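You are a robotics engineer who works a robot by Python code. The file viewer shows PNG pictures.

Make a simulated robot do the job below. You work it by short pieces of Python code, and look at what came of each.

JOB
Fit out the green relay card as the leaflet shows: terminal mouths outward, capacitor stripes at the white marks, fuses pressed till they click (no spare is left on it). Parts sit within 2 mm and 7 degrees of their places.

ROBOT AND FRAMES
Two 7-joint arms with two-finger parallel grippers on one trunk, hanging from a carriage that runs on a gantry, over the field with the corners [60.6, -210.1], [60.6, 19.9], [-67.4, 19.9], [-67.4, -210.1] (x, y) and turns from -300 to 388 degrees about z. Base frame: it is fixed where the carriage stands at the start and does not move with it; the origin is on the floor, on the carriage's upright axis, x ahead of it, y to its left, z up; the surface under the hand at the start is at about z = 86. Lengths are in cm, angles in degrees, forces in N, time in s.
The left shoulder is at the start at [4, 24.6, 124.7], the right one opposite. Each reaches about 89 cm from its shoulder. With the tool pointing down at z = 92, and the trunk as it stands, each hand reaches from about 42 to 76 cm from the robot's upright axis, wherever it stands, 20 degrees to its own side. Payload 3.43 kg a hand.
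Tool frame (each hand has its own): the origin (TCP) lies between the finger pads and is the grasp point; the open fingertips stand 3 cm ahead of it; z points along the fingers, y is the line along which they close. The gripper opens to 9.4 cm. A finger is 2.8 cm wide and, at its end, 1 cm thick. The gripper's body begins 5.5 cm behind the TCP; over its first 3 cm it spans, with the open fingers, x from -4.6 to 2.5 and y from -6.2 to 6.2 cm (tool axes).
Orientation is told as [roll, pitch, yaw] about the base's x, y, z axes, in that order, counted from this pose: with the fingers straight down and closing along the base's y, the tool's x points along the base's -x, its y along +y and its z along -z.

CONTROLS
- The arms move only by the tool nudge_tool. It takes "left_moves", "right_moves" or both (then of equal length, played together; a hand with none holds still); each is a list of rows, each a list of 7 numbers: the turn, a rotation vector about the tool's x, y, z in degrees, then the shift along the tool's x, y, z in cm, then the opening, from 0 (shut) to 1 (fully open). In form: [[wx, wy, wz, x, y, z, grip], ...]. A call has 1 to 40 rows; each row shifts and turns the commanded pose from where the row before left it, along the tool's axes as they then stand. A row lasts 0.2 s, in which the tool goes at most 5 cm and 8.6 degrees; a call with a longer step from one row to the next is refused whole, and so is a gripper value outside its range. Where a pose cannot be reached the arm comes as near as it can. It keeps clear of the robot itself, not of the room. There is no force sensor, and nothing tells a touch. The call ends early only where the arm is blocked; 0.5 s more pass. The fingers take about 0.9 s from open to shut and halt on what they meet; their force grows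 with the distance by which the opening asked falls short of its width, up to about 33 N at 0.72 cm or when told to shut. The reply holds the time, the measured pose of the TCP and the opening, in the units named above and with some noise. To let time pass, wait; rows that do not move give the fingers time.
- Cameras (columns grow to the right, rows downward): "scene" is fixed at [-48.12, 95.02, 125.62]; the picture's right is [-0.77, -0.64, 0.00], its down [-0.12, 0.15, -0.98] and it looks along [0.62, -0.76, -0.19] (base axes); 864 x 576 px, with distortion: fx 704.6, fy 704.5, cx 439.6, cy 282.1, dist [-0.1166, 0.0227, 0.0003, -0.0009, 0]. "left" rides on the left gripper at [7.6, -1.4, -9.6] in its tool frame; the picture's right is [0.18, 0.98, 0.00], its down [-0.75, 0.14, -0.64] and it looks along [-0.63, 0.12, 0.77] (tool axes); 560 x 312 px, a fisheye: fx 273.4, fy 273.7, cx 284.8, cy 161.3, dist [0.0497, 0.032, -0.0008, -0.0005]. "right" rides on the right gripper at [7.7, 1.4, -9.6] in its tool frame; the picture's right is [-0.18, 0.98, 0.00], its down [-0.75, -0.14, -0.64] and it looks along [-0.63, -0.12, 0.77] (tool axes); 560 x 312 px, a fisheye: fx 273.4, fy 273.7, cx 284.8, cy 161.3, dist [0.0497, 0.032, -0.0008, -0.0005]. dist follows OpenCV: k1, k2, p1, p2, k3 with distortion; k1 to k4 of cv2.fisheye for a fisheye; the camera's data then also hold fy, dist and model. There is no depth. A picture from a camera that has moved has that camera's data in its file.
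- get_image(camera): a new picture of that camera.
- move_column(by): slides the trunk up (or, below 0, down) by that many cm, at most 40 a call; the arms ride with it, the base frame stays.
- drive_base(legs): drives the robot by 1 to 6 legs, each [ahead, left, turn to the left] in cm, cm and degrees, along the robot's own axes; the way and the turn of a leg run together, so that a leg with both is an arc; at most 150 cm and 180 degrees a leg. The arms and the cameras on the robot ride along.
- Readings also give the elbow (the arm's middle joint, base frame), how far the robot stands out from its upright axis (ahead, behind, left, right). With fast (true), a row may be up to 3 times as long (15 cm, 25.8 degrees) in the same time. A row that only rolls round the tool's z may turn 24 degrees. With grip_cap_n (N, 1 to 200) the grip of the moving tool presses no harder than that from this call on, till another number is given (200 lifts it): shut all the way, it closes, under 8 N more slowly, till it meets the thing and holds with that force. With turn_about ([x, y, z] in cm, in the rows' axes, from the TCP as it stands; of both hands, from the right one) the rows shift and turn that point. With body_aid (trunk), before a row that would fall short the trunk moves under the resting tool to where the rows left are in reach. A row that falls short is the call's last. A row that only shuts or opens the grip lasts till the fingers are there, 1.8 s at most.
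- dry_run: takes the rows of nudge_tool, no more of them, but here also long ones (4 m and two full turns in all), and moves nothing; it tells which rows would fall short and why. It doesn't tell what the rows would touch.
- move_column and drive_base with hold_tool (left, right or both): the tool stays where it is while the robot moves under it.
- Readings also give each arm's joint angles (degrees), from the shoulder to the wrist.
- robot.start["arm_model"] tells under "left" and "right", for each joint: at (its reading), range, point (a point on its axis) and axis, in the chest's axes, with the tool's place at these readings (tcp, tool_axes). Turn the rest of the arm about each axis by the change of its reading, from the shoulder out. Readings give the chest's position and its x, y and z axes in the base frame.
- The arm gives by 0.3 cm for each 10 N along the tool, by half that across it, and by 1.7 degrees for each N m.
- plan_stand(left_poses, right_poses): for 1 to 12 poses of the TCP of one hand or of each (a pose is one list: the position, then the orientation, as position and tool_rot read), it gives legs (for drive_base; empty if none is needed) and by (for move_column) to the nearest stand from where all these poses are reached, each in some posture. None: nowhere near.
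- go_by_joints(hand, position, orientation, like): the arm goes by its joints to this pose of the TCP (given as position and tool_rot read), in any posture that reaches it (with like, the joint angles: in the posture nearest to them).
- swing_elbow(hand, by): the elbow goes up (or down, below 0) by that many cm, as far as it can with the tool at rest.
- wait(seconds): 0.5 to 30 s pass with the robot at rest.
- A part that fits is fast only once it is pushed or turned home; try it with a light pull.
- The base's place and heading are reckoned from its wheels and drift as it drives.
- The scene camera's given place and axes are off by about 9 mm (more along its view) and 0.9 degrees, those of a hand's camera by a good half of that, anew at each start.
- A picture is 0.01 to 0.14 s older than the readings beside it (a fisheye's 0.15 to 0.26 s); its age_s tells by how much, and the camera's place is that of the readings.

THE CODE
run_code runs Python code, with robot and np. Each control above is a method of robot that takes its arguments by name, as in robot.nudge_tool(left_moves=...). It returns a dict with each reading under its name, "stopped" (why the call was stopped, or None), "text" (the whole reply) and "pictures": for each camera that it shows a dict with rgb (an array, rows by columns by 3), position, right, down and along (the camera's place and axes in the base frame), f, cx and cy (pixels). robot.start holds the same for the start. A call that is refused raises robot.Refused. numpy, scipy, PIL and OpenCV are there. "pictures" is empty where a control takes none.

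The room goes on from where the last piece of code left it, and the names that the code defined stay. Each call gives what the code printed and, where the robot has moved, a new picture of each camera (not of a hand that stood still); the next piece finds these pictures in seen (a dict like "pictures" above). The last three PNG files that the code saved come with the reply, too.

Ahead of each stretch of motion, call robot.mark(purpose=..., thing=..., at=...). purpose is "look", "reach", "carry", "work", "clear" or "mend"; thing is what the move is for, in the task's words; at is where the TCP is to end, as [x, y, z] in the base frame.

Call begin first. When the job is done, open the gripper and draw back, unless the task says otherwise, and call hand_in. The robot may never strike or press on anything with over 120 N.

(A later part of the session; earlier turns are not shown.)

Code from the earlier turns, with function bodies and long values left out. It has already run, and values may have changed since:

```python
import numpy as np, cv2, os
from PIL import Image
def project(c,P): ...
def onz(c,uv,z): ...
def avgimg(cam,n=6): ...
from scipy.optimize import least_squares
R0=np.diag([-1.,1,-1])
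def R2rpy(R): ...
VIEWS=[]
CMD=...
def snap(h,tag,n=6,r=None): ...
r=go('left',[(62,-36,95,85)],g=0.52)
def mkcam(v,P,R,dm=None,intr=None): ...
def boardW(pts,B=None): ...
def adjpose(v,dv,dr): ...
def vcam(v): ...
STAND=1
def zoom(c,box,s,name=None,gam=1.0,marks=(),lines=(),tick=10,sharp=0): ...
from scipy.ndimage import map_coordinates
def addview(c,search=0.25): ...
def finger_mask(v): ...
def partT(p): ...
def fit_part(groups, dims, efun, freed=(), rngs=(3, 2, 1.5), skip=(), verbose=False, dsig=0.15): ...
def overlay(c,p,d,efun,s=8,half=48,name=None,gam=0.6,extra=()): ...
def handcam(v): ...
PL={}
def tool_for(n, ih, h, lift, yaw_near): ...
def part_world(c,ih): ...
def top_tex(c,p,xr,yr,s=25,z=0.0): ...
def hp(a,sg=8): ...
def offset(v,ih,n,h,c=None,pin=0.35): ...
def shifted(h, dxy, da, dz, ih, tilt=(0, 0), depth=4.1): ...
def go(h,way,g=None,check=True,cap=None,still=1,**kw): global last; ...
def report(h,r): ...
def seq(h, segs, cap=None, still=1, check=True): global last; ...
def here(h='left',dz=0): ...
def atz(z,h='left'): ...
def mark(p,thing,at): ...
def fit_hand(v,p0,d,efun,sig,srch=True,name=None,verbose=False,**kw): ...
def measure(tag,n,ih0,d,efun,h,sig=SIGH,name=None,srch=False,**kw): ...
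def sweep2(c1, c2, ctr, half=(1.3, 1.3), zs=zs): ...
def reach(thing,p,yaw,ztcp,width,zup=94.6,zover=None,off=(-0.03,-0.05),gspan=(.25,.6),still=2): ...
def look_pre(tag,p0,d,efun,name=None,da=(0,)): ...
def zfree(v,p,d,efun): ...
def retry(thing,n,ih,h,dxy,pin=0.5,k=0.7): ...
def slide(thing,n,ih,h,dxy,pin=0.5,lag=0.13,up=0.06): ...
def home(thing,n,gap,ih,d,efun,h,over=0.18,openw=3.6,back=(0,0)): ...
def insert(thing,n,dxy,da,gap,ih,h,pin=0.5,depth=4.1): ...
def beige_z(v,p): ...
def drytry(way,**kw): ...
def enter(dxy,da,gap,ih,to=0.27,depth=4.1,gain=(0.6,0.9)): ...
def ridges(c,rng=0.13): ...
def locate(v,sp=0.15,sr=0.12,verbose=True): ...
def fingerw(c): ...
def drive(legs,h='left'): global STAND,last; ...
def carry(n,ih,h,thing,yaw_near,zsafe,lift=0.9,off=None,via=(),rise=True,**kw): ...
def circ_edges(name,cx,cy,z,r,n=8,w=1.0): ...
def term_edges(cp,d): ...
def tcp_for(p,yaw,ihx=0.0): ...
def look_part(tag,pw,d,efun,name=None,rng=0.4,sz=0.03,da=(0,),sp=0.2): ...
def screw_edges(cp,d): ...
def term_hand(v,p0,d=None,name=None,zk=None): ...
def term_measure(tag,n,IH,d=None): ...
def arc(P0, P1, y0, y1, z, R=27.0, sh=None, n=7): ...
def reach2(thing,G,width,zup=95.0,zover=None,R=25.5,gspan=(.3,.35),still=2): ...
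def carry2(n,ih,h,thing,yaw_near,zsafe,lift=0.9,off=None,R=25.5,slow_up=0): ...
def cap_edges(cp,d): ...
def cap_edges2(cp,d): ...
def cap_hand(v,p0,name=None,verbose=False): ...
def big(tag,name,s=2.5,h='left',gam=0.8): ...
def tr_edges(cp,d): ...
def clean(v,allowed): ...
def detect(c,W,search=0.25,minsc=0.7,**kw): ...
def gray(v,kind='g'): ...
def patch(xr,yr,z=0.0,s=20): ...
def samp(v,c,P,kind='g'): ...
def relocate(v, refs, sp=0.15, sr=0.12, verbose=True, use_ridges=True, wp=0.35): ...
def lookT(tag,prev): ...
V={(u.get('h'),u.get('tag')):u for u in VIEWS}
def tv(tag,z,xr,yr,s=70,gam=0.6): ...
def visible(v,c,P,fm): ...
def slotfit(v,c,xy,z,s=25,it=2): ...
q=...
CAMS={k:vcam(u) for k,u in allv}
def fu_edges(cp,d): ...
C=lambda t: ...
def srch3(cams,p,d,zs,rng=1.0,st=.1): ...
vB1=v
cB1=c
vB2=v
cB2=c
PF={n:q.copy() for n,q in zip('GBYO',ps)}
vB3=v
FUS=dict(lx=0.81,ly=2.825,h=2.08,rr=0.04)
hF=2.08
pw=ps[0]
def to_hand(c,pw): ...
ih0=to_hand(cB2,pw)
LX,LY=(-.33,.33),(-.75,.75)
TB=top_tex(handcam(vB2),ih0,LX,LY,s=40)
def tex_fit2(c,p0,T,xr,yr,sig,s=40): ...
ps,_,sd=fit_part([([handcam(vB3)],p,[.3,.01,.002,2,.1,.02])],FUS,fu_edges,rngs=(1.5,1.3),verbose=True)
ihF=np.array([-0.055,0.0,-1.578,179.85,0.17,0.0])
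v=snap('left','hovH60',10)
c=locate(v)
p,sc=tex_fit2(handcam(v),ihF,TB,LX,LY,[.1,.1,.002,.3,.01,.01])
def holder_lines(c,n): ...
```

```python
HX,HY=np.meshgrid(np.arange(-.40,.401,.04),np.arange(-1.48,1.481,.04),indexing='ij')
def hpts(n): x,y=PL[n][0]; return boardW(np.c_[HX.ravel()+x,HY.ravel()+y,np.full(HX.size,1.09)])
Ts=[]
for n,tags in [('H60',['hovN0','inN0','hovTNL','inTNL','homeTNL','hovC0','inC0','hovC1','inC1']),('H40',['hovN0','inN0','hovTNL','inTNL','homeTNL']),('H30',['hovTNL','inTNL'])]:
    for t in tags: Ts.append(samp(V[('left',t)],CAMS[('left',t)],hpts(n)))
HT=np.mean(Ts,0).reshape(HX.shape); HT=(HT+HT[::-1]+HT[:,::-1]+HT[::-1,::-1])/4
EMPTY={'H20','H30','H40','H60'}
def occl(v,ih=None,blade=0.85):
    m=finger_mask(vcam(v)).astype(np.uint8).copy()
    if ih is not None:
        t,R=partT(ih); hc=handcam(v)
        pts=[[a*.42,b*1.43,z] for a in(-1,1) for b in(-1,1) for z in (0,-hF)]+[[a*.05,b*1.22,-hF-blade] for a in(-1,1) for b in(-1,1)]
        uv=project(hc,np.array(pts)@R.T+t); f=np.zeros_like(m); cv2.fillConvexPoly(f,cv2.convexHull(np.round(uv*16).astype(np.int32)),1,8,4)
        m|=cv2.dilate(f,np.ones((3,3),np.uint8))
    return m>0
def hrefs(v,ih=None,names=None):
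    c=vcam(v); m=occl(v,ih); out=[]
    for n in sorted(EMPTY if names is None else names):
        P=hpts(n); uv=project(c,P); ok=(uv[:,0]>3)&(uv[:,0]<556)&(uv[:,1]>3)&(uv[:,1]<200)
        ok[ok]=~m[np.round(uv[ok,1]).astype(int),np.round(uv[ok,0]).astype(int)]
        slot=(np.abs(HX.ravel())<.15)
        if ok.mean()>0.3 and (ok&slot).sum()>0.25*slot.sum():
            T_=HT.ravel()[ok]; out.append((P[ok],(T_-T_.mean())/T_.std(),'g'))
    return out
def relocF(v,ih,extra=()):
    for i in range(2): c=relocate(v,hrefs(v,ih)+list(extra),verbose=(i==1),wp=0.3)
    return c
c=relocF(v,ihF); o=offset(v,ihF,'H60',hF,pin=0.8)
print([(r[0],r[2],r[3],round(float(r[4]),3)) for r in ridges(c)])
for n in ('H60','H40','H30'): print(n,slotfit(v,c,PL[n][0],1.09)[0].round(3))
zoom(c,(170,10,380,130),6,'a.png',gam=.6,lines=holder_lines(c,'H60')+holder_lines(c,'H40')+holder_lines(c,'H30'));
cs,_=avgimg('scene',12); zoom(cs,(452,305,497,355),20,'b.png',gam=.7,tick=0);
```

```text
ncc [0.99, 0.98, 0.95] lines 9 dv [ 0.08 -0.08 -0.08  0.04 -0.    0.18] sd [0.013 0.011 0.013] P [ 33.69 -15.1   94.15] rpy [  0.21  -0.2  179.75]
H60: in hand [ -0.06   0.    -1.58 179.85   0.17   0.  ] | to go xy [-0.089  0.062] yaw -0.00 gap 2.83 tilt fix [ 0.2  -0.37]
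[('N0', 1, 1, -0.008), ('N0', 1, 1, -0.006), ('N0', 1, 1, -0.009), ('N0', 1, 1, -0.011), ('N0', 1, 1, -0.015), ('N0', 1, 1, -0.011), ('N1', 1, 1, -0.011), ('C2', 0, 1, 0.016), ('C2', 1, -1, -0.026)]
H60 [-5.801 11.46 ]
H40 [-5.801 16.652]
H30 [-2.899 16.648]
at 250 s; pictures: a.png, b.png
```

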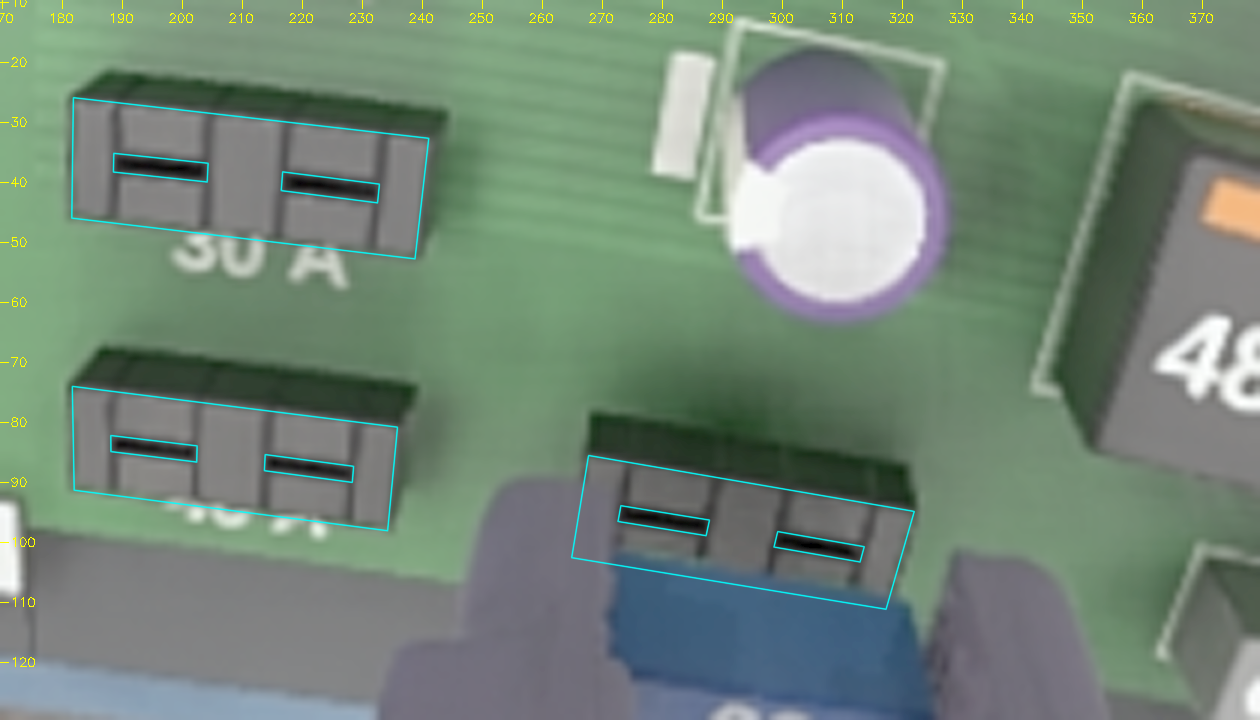

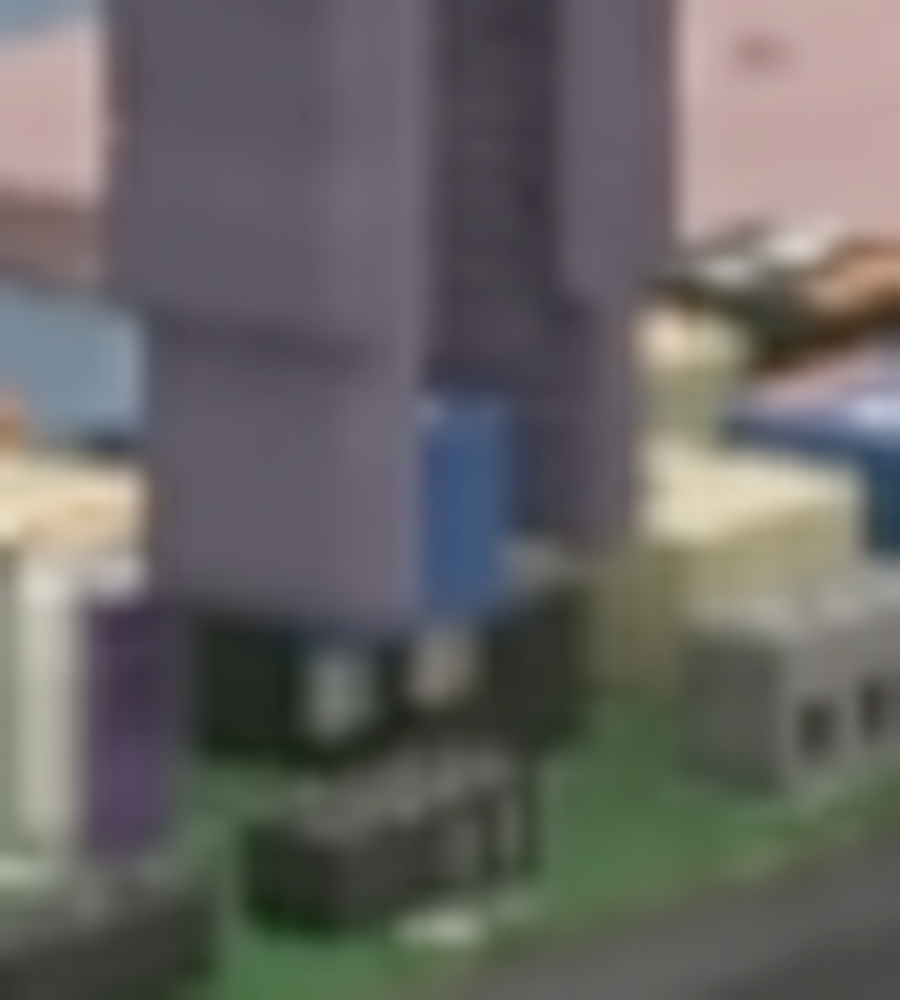

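```python
ihF[3]=180.0
def lookF(tag,n,ih,Tl,prev=None,png='a.png',extra=(),track=True):
    v=snap('left',tag,8); addview(v,0.3)
    if prev is not None: v['dv']=prev['dv'].copy()
    c=relocF(v,ih,extra); print('true-cmd',(c['P']-CMD['left']['P']).round(2))
    p,sc=tex_fit2(handcam(v),ih,Tl,LX,LY,[.1,.1,.002,.3,.01,.01]); print('label',(p-ih)[:4].round(3),round(sc,3))
    o=offset(v,ih,n,hF,pin=0.9)
    if png:
        pw=part_world(c,ih); t,R=partT(pw); L=[(project(c,np.linspace(R@A+t,R@B+t,4)),(255,128,0)) for _,A,B,_w in fu_edges(R.T@(c['position']-t),FUS)]
        zoom(c,(240,70,350,155),10,png,gam=.6,lines=holder_lines(c,n)+L)
    return (v,)+o
dxy,da,gap,_=offset(v,ihF,'H60',hF,pin=0.9)
a=shifted('left',dxy*np.array([0.7,0.9]),da,-(gap-2.25),ihF,depth=4.5)
mark('carry','blue 60 A fuse',(a[0],a[1],a[2]-1.15))
seq('left',[([a],dict(v=.35,acc=3))],still=2)
v,dxy,da,gap,_=lookF('lowH60','H60',ihF,TB,v)
```

```text
H60: in hand [ -0.06   0.    -1.58 180.     0.17   0.  ] | to go xy [-0.089  0.063] yaw -0.15 gap 2.83 tilt fix [ 0.2  -0.37]
4 rows t=251.0 pos [33.62, -14.91, 93.73] err [ 0.1  -0.09 -0.02] rot [-0.2  0.3 -0.1] w 2.81 q [69, 107, -93, 112, -67, -3, -86] chest z 129.7 
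ncc [0.98, 0.98, 0.94] lines 10 dv [ 0.02 -0.14 -0.05  0.04  0.    0.18] sd [0.012 0.01  0.012] P [ 33.57 -14.97  93.67] rpy [  0.13  -0.21 179.73]
true-cmd [ 0.05 -0.14 -0.08]
label [-0.003 -0.001 -0.     0.263] 0.996
H60: in hand [ -0.06   0.    -1.58 180.     0.17   0.  ] | to go xy [ 0.03  -0.073] yaw -0.14 gap 2.34 tilt fix [ 0.13 -0.38]
at 251 s; pictures: scene, left, a.png
```

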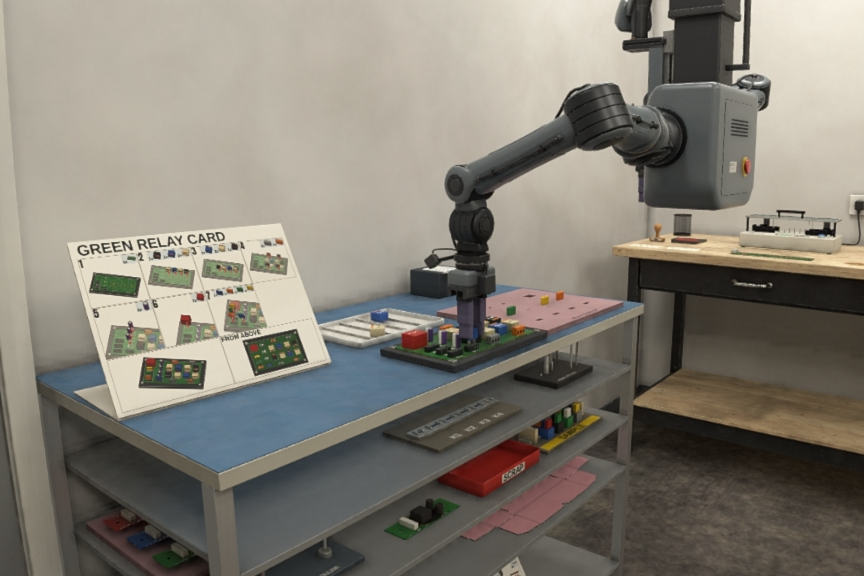

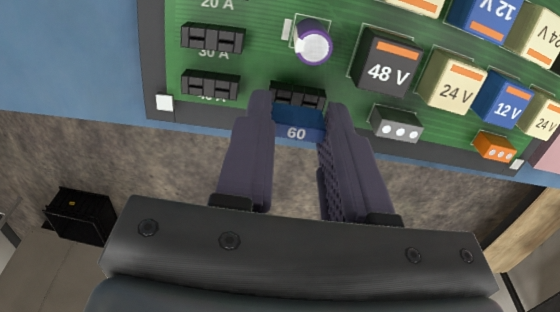

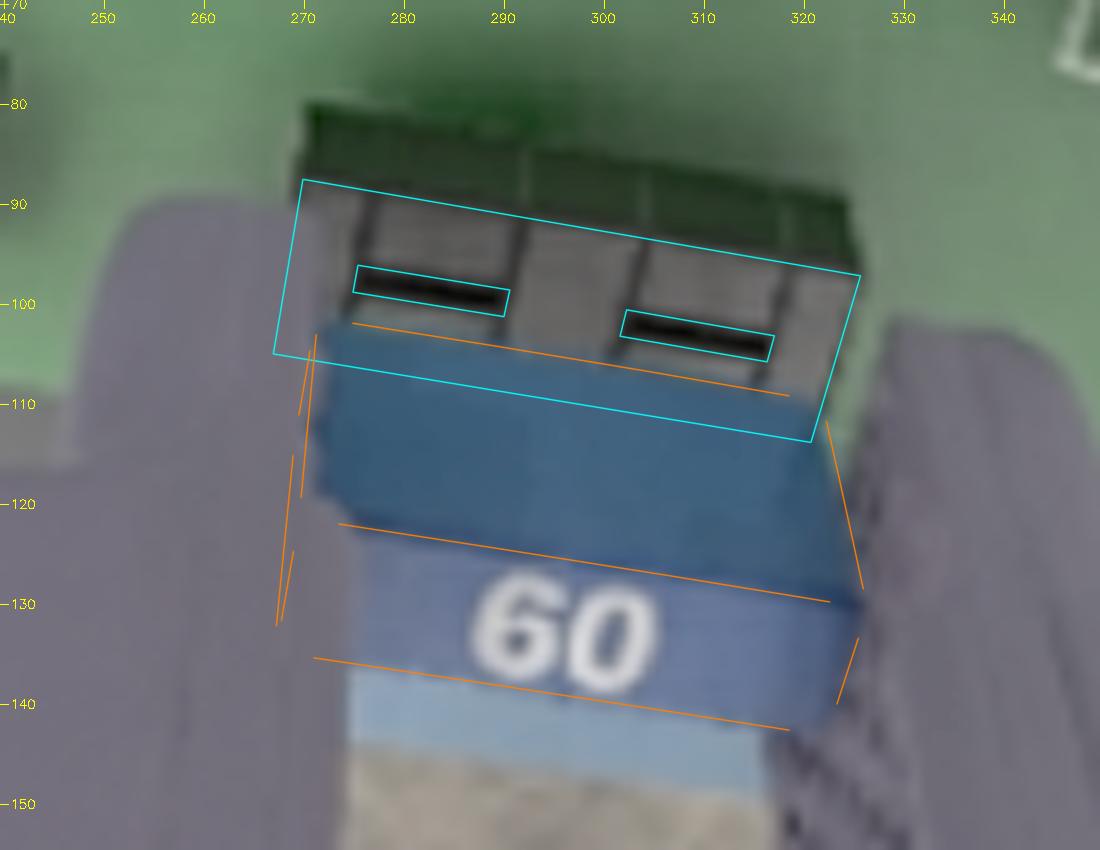

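```python
mark('work','blue 60 A fuse',here(dz=-(gap-1.1)))
a=shifted('left',dxy*np.array([0.5,0.65]),da*.7,-0.15,ihF,depth=4.5); b=list(a); b[2]=CMD['left']['P'][2]-(gap-1.75)
seq('left',[([a],dict(v=.5,acc=3)),([b],dict(v=.25,acc=3))],still=2)
v,dxy,da,gap,_=lookF('inH60','H60',ihF,TB,v)
```

```text
5 rows t=252.1 pos [33.53, -15.02, 93.1] err [-0.01 -0.15 -0.06] rot [-0.2  0.3  0. ] w 2.81 q [69, 106, -94, 112, -66, -3, -86] chest z 129.71 
ncc [0.99, 0.98] lines 9 dv [ 0.14 -0.06 -0.1   0.01 -0.01  0.08] sd [0.013 0.011 0.014] P [ 33.65 -15.    93.11] rpy [  0.2   -0.23 179.74]
true-cmd [ 0.11 -0.13 -0.04]
label [-0.003 -0.    -0.     0.301] 0.996
H60: in hand [ -0.06   0.    -1.58 180.     0.17   0.  ] | to go xy [-0.041 -0.029] yaw -0.15 gap 1.79 tilt fix [ 0.19 -0.4 ]
at 252 s; pictures: scene, left, a.png
```

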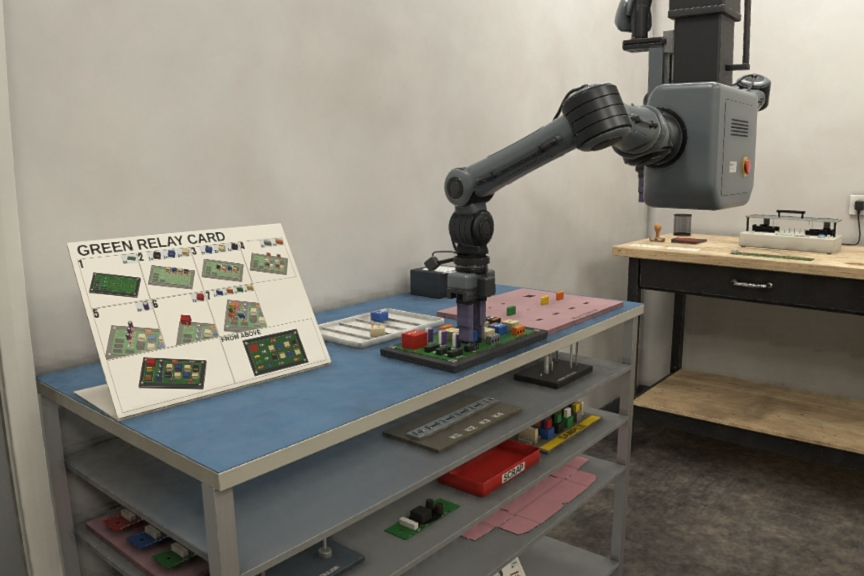

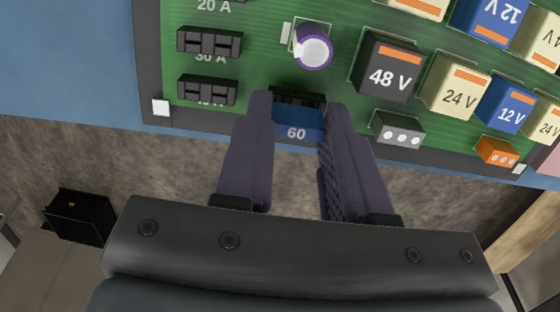

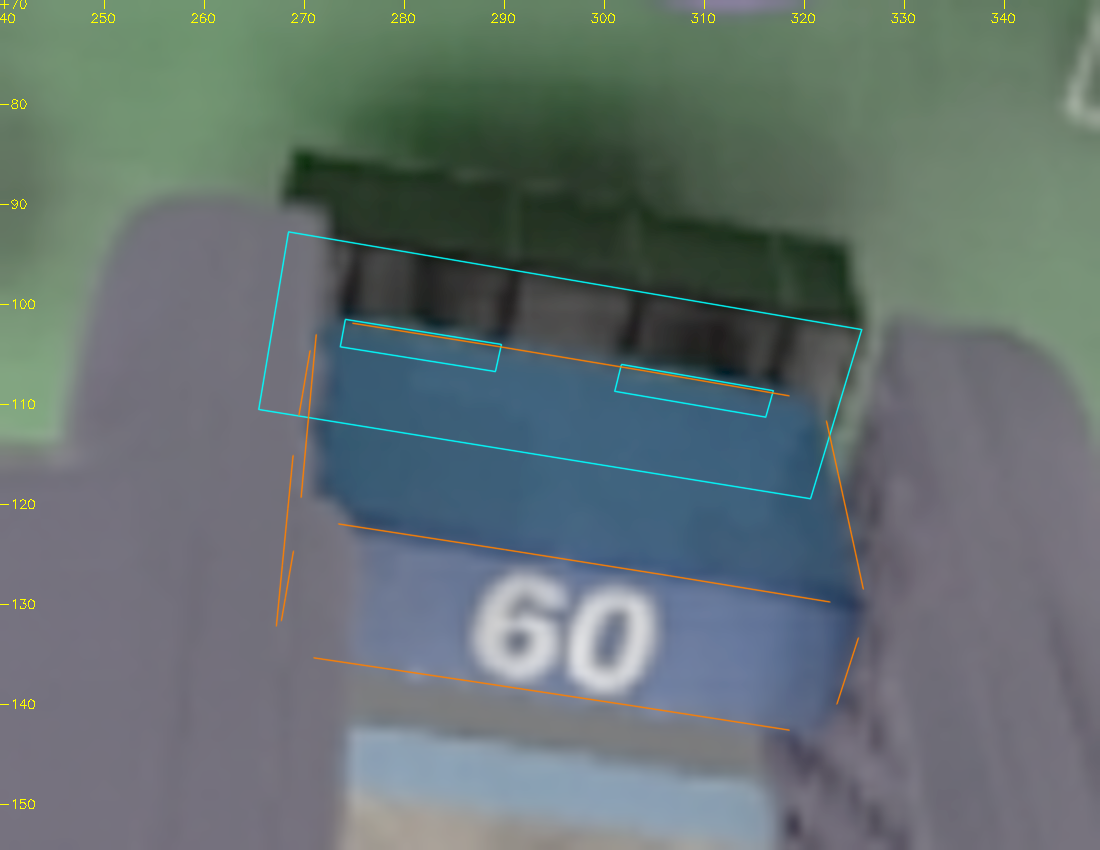

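```python
zseat=CMD['left']['P'][2]-(gap-1.1); print(zseat)
mark('work','blue 60 A fuse',atz(zseat))
t=list(atz(zseat-0.3)); t[0]-=0.02; t[1]-=0.015
seq('left',[([t],dict(v=.3,acc=3))],still=2)
v,dxy,da,gap,_=lookF('p1H60','H60',ihF,TB,v)
```

```text
92.4695445540088
6 rows t=253.4 pos [33.74, -14.95, 92.54] err [ 0.22 -0.06  0.37] rot [-0.3  0.4  0. ] w 2.81 q [68, 106, -94, 111, -64, -3, -86] chest z 129.71 
ncc [0.99, 0.98] lines 8 dv [ 0.04 -0.07 -0.12 -0.   -0.01  0.09] sd [0.013 0.01  0.014] P [ 33.64 -14.99  92.47] rpy [  0.37  -0.29 179.67]
true-cmd [ 0.12 -0.1   0.3 ]
label [-0.002  0.    -0.     0.263] 0.996
H60: in hand [ -0.06   0.    -1.58 180.     0.17   0.  ] | to go xy [-0.029 -0.034] yaw -0.07 gap 1.14 tilt fix [ 0.36 -0.46]
at 253 s; pictures: scene, left, a.png
```

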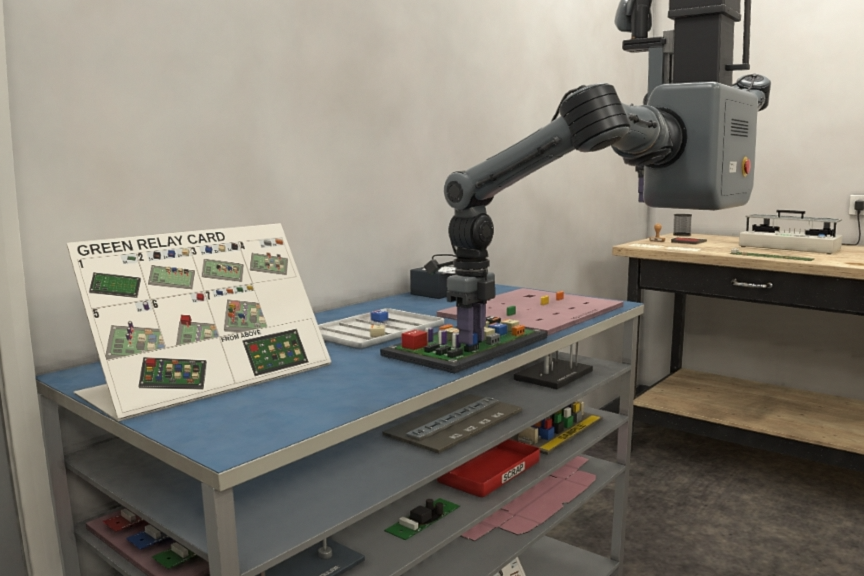

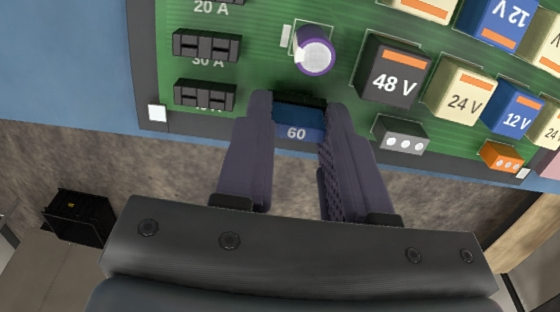

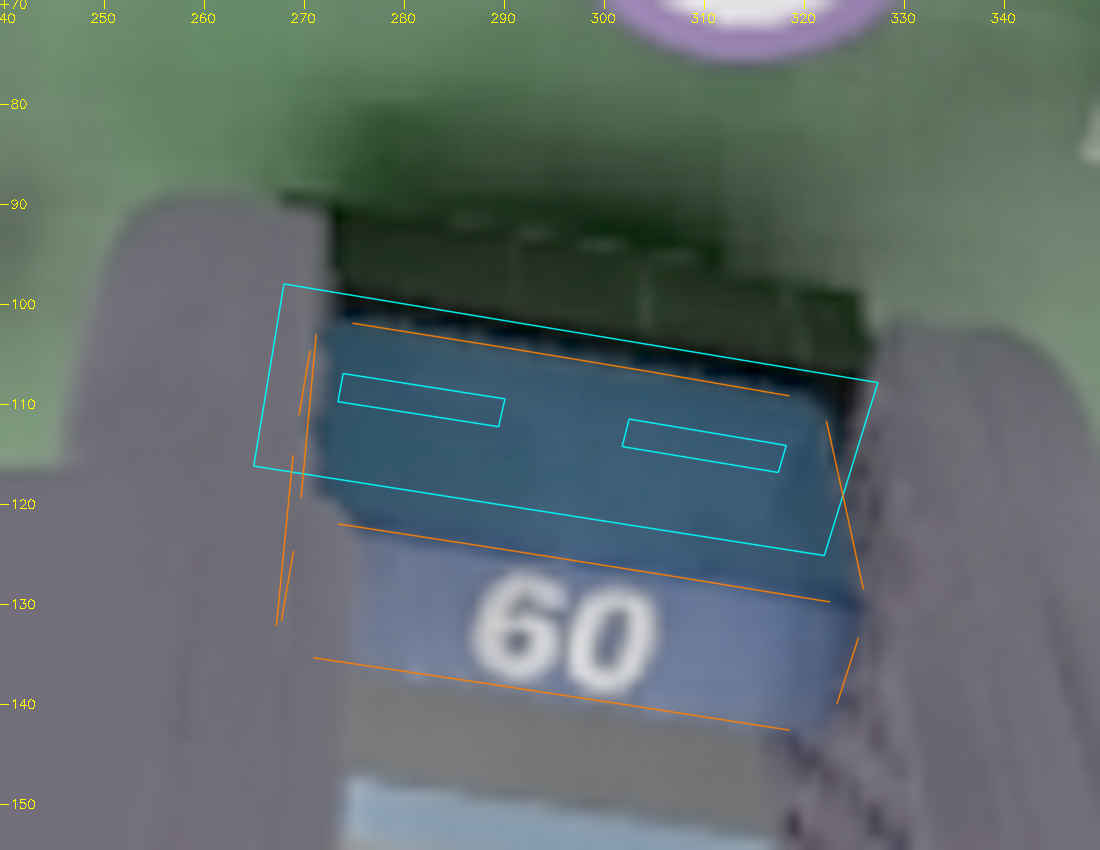

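```python
t=list(atz(zseat-0.8))
seq('left',[([t],dict(v=.3,acc=3))],still=2)
v,dxy,da,gap,_=lookF('p2H60','H60',ihF,TB,v)
```

```text
4 rows t=254.3 pos [33.75, -14.94, 92.53] err [ 0.23 -0.05  0.86] rot [-0.5  0.2  0.1] w 2.81 q [68, 106, -94, 111, -64, -3, -86] chest z 129.8 
ncc [0.99, 0.98] lines 8 dv [-0.07 -0.09 -0.09 -0.02  0.01  0.03] sd [0.012 0.01  0.014] P [ 33.64 -14.98  92.46] rpy [  0.46  -0.23 179.69]
true-cmd [ 0.12 -0.09  0.79]
label [-0.003  0.    -0.     0.226] 0.996
H60: in hand [ -0.06   0.    -1.58 180.     0.17   0.  ] | to go xy [-0.037 -0.034] yaw -0.09 gap 1.13 tilt fix [ 0.46 -0.41]
at 254 s; pictures: scene, a.png
```

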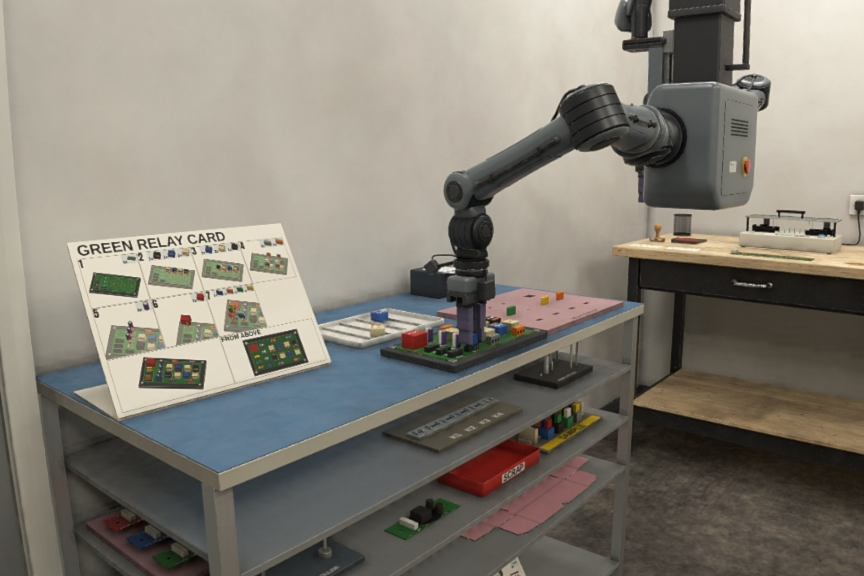

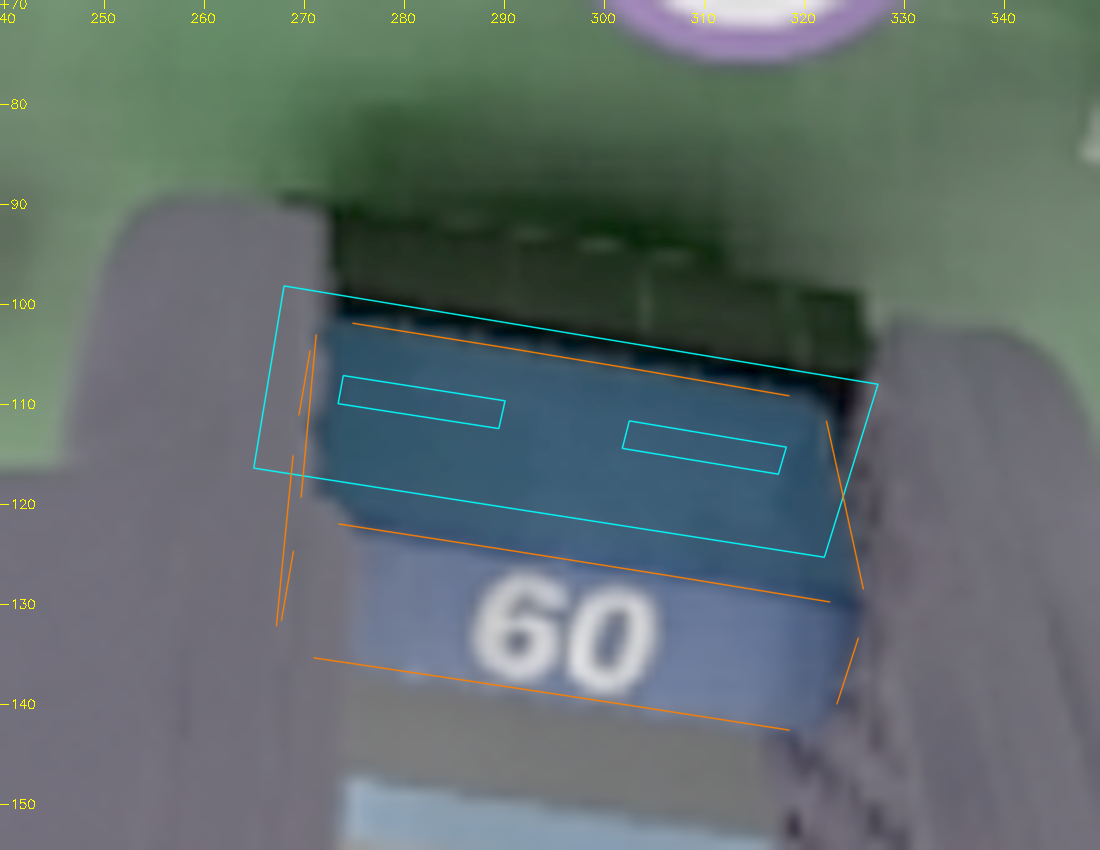

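```python
t=list(atz(92.52+0.19))
seq('left',[([t],dict(v=.35,acc=3))],still=2)
v,dxy,da,gap,_=lookF('pullH60','H60',ihF,TB,v)
```

```text
6 rows t=255.6 pos [33.73, -14.96, 92.54] err [ 0.21 -0.07 -0.17] rot [-0.3  0.2  0. ] w 2.81 q [68, 106, -94, 112, -64, -3, -86] chest z 129.76 
ncc [0.99, 0.98] lines 9 dv [-0.04 -0.12 -0.03  0.03  0.03  0.11] sd [0.013 0.01  0.014] P [ 33.63 -14.99  92.47] rpy [  0.25  -0.14 179.67]
true-cmd [ 0.11 -0.11 -0.24]
label [-0.002 -0.001 -0.     0.317] 0.996
H60: in hand [ -0.06   0.    -1.58 180.     0.17   0.  ] | to go xy [-0.026 -0.038] yaw -0.07 gap 1.14 tilt fix [ 0.25 -0.31]
at 256 s; pictures: scene, a.png
```

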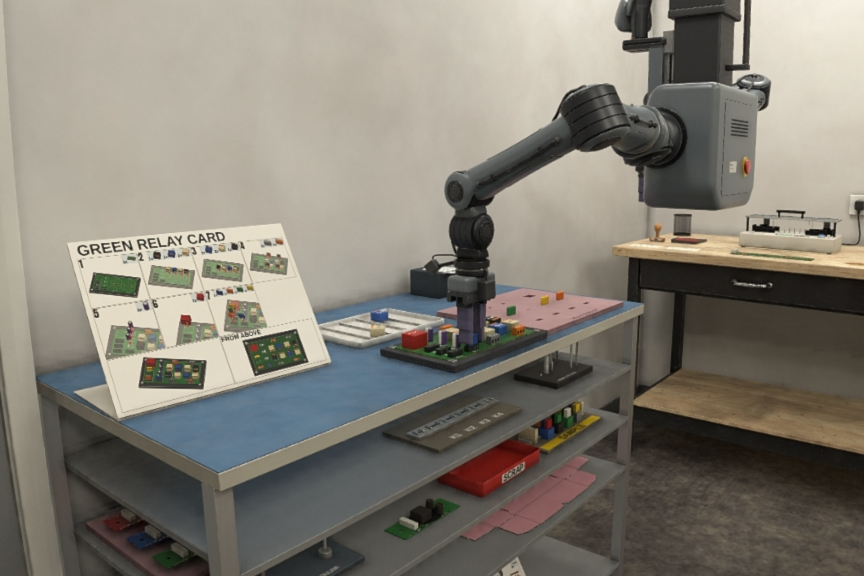

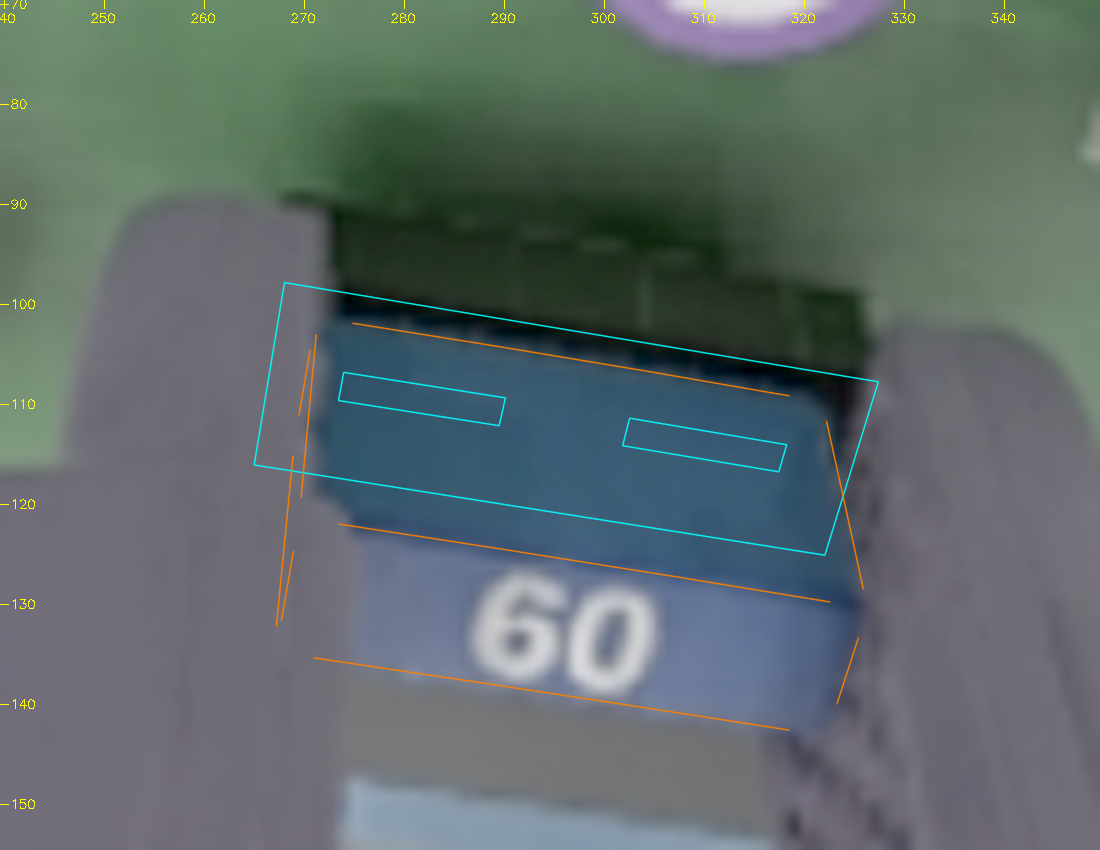

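```python
for t in ['hovF3','lowF3','lowF3b','inF3','up2F3','in2F3','homeF3','pressF3','pullF3','relF3','hovF1','inF1','reF1','slF1','hovH60','lowH60','inH60','p1H60','p2H60','pullH60']:
    for u in VIEWS:
        if u.get('tag')==t and 'cmd' in u:
            c_=vcam(u); print(t,'cmd z %.2f'%u['cmd']['P'][2],'true-cmd',(c_['P']-u['cmd']['P']).round(2))
```

```text
hovF3 cmd z 93.05 true-cmd [-0.06 -0.12  0.11]
lowF3 cmd z 92.09 true-cmd [-0.   -0.06 -0.05]
lowF3b cmd z 92.09 true-cmd [-0.   -0.06 -0.05]
inF3 cmd z 91.32 true-cmd [ 0.04 -0.05  0.61]
up2F3 cmd z 92.20 true-cmd [-0.05 -0.11 -0.14]
in2F3 cmd z 91.72 true-cmd [-0.06 -0.07  0.01]
homeF3 cmd z 91.10 true-cmd [-0.06 -0.07  0.32]
pressF3 cmd z 90.72 true-cmd [-0.06 -0.07  0.7 ]
pullF3 cmd z 91.68 true-cmd [-0.07 -0.07 -0.06]
relF3 cmd z 91.28 true-cmd [-0.09 -0.07 -0.02]
hovF1 cmd z 92.29 true-cmd [-0.1  -0.06  0.01]
inF1 cmd z 91.53 true-cmd [-0.02 -0.07  0.27]
reF1 cmd z 91.56 true-cmd [ 0.04 -0.08  0.25]
reF1 cmd z 91.56 true-cmd [-0.03 -0.13  0.25]
slF1 cmd z 91.62 true-cmd [-0.03 -0.2  -0.02]
hovH60 cmd z 94.33 true-cmd [ 0.11 -0.22 -0.17]
lowH60 cmd z 93.75 true-cmd [ 0.05 -0.14 -0.08]
inH60 cmd z 93.16 true-cmd [ 0.11 -0.13 -0.04]
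p1H60 cmd z 92.17 true-cmd [ 0.12 -0.1   0.3 ]
p2H60 cmd z 91.67 true-cmd [ 0.12 -0.09  0.79]
pullH60 cmd z 92.71 true-cmd [ 0.11 -0.11 -0.24]
at 256 s; pictures: none, as the robot has not moved
```

```python
t=list(atz(92.85))
seq('left',[([t],dict(v=.35,acc=3))],still=2)
v,dxy,da,gap,_=lookF('pull2H60','H60',ihF,TB,v,png=None)
```

```text
3 rows t=256.3 pos [33.73, -14.96, 92.55] err [ 0.21 -0.07 -0.3 ] rot [-0.2  0.2  0. ] w 2.81 q [68, 106, -94, 112, -64, -3, -86] chest z 129.77 
ncc [0.99, 0.98] lines 8 dv [-0.04 -0.13 -0.03  0.02  0.01  0.12] sd [0.013 0.01  0.014] P [ 33.63 -15.    92.47] rpy [  0.19  -0.13 179.68]
true-cmd [ 0.11 -0.11 -0.38]
label [-0.002 -0.001 -0.     0.313] 0.996
H60: in hand [ -0.06   0.    -1.58 180.     0.17   0.  ] | to go xy [-0.027 -0.036] yaw -0.09 gap 1.15 tilt fix [ 0.19 -0.3 ]
at 256 s; pictures: scene
```

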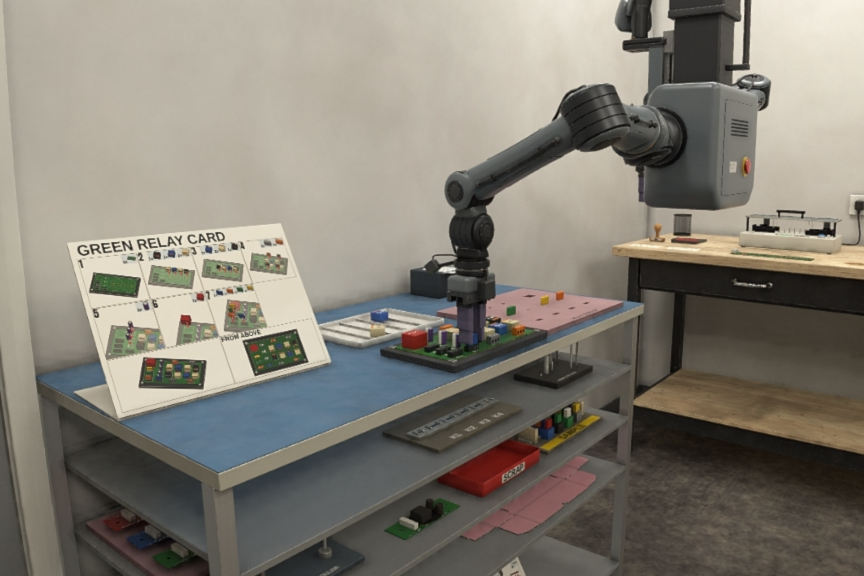

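```python
EMPTY.discard('H60')
PF={'G':np.array([46.08,-48.03,89.395,0,0,0]),'Y':np.array([46.03,-64.01,89.395,0,0,0]),'O':np.array([46.03,-72.02,89.395,0,0,0])}
def to_fuse(n,thing,prev,off=(-0.1,-0.03,0.26)):
    mark('clear',prev,here(dz=4))
    seq('left',[('grip',3.9)],still=0)
    G=(PF[n][0]-off[0],PF[n][1]-off[1],90.97-off[2],180.1)
    mark('reach',thing,G); s=CMD['left']
    Ar=arc(s['P'],G,s['yaw'],G[3],96.3,25.5); d=np.array(G[:2])-s['P'][:2]
    if all(abs(d[0]*(a[1]-s['P'][1])-d[1]*(a[0]-s['P'][0]))<1e-3 for a in Ar): Ar=[]
    seq('left',[([atz(96.3),*Ar,(G[0],G[1],96.3,G[3]),G],dict(rad=1.6,acc=1.1))],still=2)
    v=snap('left','preF'+n,8); v['st']=STAND; c=vcam(v); print('tool',c['P'].round(3),'true-cmd',(c['P']-CMD['left']['P']).round(2))
    return v,c
def measure_row(c,n,names):
    out={}
    pp={k:srch3([c],PF[k],FUS,[89.395],0.3,.05) for k in names}
    for z in (89.395,89.295):
        ps,_,sd=fit_part([([c],np.r_[pp[k][:2],z,0,0,0],[.3,.3,.002,1.5,.02,.02]) for k in names],FUS,fu_edges,rngs=(2,1.5,1.3)); out[z]=np.array(ps); print(z,dict(zip(names,out[z][:,[0,1,3]].round(3).tolist())))
    return out
vO,cO=to_fuse('O','orange 40 A fuse','blue 60 A fuse')
out=measure_row(cO,'O','OYG')
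ims=[overlay(cO,q,FUS,fu_edges,s=5,gam=.8) for q in out[89.395]]; Image.fromarray(np.hstack(ims)).save('a.png')
```

```text
1 rows t=257.3 pos [33.51, -14.76, 92.81] err [-0.01  0.13 -0.04] rot [-0.2  0.2  0. ] w 3.89 q [68, 106, -94, 112, -65, -3, -86] chest z 129.78 
23 rows t=262.2 pos [46.13, -72.14, 90.9] err [ 0.   -0.15  0.19] rot [-0.1  0.2 -0.1] w 3.89 q [91, 8, -114, 106, -66, -5, 7] chest z 129.89 
tool [ 46.116 -72.097  90.974] true-cmd [-0.01 -0.11  0.26]
89.395 {'O': [46.103, -72.167, -0.121], 'Y': [46.097, -64.236, 0.127], 'G': [45.78, -48.33, 0.0]}
89.295 {'O': [46.043, -72.194, -0.096], 'Y': [46.038, -64.19, -0.181], 'G': [45.78, -48.33, 0.0]}
at 262 s; pictures: scene, left, a.png
```

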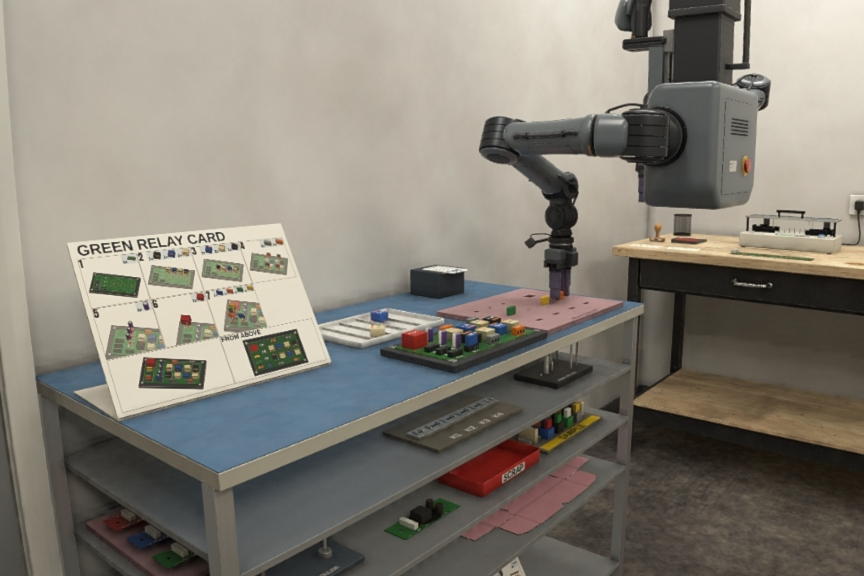

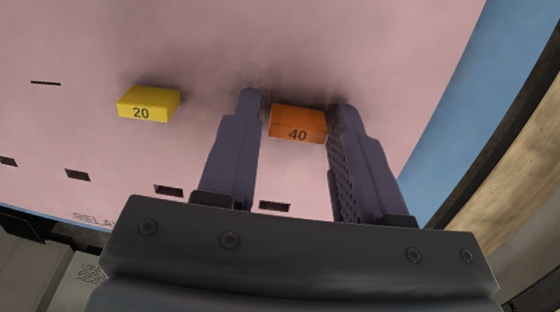

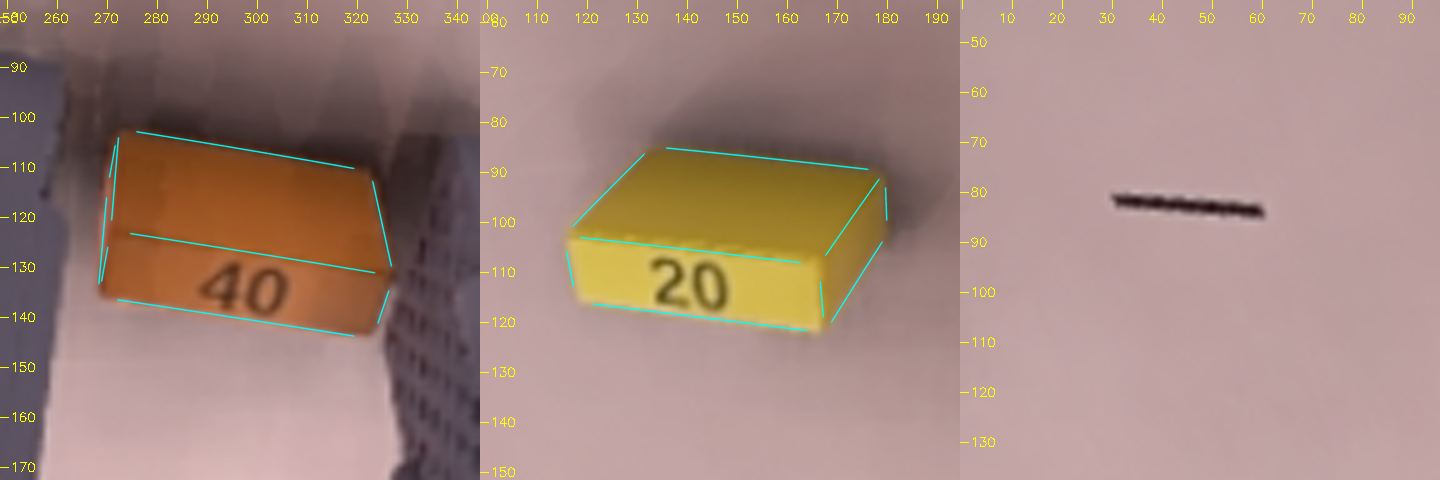

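```python
def wpatch(xr,yr,z,s=15):
    X,Y=np.meshgrid(np.arange(xr[0],xr[1]+1e-6,1/s),np.arange(yr[0],yr[1]+1e-6,1/s),indexing='ij'); return np.c_[X.ravel(),Y.ravel(),np.full(X.size,z)]
ZM=89.395-2.08
print(onz(cB2,np.array([[165,190],[272,205],[449,222]]),ZM).round(2)); print(onz(cO,np.array([[168,190],[275,206],[78,174],[45,82]]),ZM).round(2))
def blob(v,c,xy,z,hx=1.0,hy=1.9):
    xy=np.array(xy,float)
    for i in range(3):
        P=wpatch((xy[0]-hx,xy[0]+hx),(xy[1]-hy,xy[1]+hy),z,25); uv=project(c,P); g=map_coordinates(gray(v),[uv[:,1],uv[:,0]],order=1)
        hi=np.percentile(g,85); lo=np.percentile(g,8); w=np.clip((hi-g)/(hi-lo)-0.3,0,0.35); xy=(P[:,:2]*w[:,None]).sum(0)/w.sum()
    return xy
for nm,vv,cc,ys in [('B2',vB2,cB2,(-48,-56,-72)),('B1',vB1,cB1,(-48,-56,-72)),('O',vO,cO,(-56,-64,-72))]:
    for z in (ZM,ZM-0.1): print(nm,round(z,2),[blob(vv,cc,(38,y),z,hx=.9).round(3) for y in ys])
```

```text
[[ 38.17 -47.98  87.32]
 [ 38.15 -55.97  87.32]
 [ 38.04 -72.02  87.32]]
[[ 38.24 -64.22  87.32]
 [ 38.13 -72.24  87.32]
 [ 38.29 -56.44  87.32]
 [ 46.16 -56.39  87.32]]
B2 87.31 [array([ 38.047, -48.258]), array([ 38.092, -54.814]), array([ 38.005, -71.976])]
B2 87.22 [array([ 37.946, -48.209]), array([ 37.983, -54.843]), array([ 37.888, -72.112])]
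B1 87.31 [array([ 38.152, -48.103]), array([ 38.099, -54.842]), array([ 38.044, -72.   ])]
B1 87.22 [array([ 38.055, -48.065]), array([ 38.008, -54.87 ]), array([ 37.947, -72.114])]
O 87.31 [array([ 38.189, -56.314]), array([ 38.052, -64.912]), array([ 38.121, -71.057])]
O 87.22 [array([ 38.072, -56.208]), array([ 37.942, -64.85 ]), array([ 38.013, -71.092])]
at 262 s; pictures: none, as the robot has not moved
```

```python
def blob(v,c,xy,z,hx=0.75,hy=1.6):
    xy=np.array(xy,float); fm=finger_mask(c)
    for i in range(4):
        P=wpatch((xy[0]-hx,xy[0]+hx),(xy[1]-hy,xy[1]+hy),z,25); uv=project(c,P)
        if uv[:,0].min()<1 or uv[:,0].max()>558: return None
        g=map_coordinates(gray(v),[uv[:,1],uv[:,0]],order=1); ok=~fm[np.round(uv[:,1]).astype(int),np.round(uv[:,0]).astype(int)]
        hi=np.percentile(g[ok],85); lo=np.percentile(g[ok],3); w=np.clip((hi-g)/(hi-lo)-0.35,0,0.25)*ok; xy=(P[:,:2]*w[:,None]).sum(0)/w.sum()
    return xy
for nm,vv,cc,ys in [('B2',vB2,cB2,(-48,-56,-72)),('B1',vB1,cB1,(-48,-56,-72)),('O',vO,cO,(-56.3,-64.2,-72.2))]:
    for z in (ZM,ZM-0.1): print(nm,round(z,2),[blob(vv,cc,(38.12,y),z).round(3) for y in ys])
for z in (ZM,ZM-0.1): print(blob(vO,cO,(46.15,-56.35),z,hx=.5).round(3))
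zoom(cO,(0,140,320,230),4,'a.png',marks=[project(cO,np.r_[blob(vO,cO,(38.12,y),ZM),ZM]) for y in (-56.3,-64.2,-72.2)]);
```

```text
B2 87.31 [array([ 38.126, -47.983]), array([ 38.082, -55.49 ]), array([ 37.998, -71.96 ])]
code137:7: RuntimeWarning: divide by zero encountered in divide
  hi=np.percentile(g[ok],85); lo=np.percentile(g[ok],3); w=np.clip((hi-g)/(hi-lo)-0.35,0,0.25)*ok; xy=(P[:,:2]*w[:,None]).sum(0)/w.sum()
code137:7: RuntimeWarning: invalid value encountered in divide
  hi=np.percentile(g[ok],85); lo=np.percentile(g[ok],3); w=np.clip((hi-g)/(hi-lo)-0.35,0,0.25)*ok; xy=(P[:,:2]*w[:,None]).sum(0)/w.sum()
Traceback (most recent call last):
  File "code137", line 10, in <module>
    for z in (ZM,ZM-0.1): print(nm,round(z,2),[blob(vv,cc,(38.12,y),z).round(3) for y in ys])
                                               ~~~~^^^^^^^^^^^^^^^^^^^
  File "code137", line 4, in blob
    P=wpatch((xy[0]-hx,xy[0]+hx),(xy[1]-hy,xy[1]+hy),z,25); uv=project(c,P)
  File "code136", line 2, in wpatch
    X,Y=np.meshgrid(np.arange(xr[0],xr[1]+1e-6,1/s),np.arange(yr[0],yr[1]+1e-6,1/s),indexing='ij'); return np.c_[X.ravel(),Y.ravel(),np.full(X.size,z)]
                    ~~~~~~~~~^^^^^^^^^^^^^^^^^^^^^^
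ValueError: arange: cannot compute length
at 262 s; pictures: none, as the robot has not moved
```

```python
for nm,vv,cc,ys in [('B2',vB2,cB2,(-48,-72)),('B1',vB1,cB1,(-48,-72)),('O',vO,cO,(-56.3,-64.2))]:
    for z in (ZM,ZM-0.1): print(nm,round(z,2),[blob(vv,cc,(38.12,y),z).round(3) for y in ys])
print(blob(vO,cO,(46.15,-56.35),ZM,hx=.5).round(3))
feat=[]
for y,yt in ((-56.3,-56.0),(-64.2,-64.0)): feat.append((project(cO,np.r_[blob(vO,cO,(38.12,y),ZM),ZM]),np.array([38.06+(yt+60)*0.004,yt+0.02,ZM]),0.4))
feat.append((project(cO,np.r_[blob(vO,cO,(46.15,-56.35),ZM,hx=.5),ZM]),np.array([46.06,-56.0,ZM]),0.4))
q=out[89.395]
feat.append((project(cO,q[0][:3]-[0,0,.7]),np.array([46.03,-72.0,89.395-.7]),0.6)); feat.append((project(cO,q[1][:3]-[0,0,.7]),np.array([46.03,-64.0,89.395-.7]),0.6))
def f(x):
    c=mkcam(vO,*adjpose(vO,x,np.zeros(3))); return np.concatenate([(project(c,X)-uv)/s_ for uv,X,s_ in feat]+[x[:3]/.2,x[3:]/.15])
r=least_squares(f,np.zeros(6)); print(r.x.round(3),np.sqrt(np.diag(np.linalg.inv(r.jac.T@r.jac))).round(3),r.fun.round(1))
```

```text
B2 87.31 [array([ 38.126, -47.983]), array([ 37.998, -71.96 ])]
Traceback (most recent call last):
  File "code138", line 2, in <module>
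    for z in (ZM,ZM-0.1): print(nm,round(z,2),[blob(vv,cc,(38.12,y),z).round(3) for y in ys])
                                               ~~~~^^^^^^^^^^^^^^^^^^^
  File "code137", line 4, in blob
    P=wpatch((xy[0]-hx,xy[0]+hx),(xy[1]-hy,xy[1]+hy),z,25); uv=project(c,P)
  File "code136", line 2, in wpatch
    X,Y=np.meshgrid(np.arange(xr[0],xr[1]+1e-6,1/s),np.arange(yr[0],yr[1]+1e-6,1/s),indexing='ij'); return np.c_[X.ravel(),Y.ravel(),np.full(X.size,z)]
                    ~~~~~~~~~^^^^^^^^^^^^^^^^^^^^^^
ValueError: arange: cannot compute length
at 262 s; pictures: none, as the robot has not moved
```

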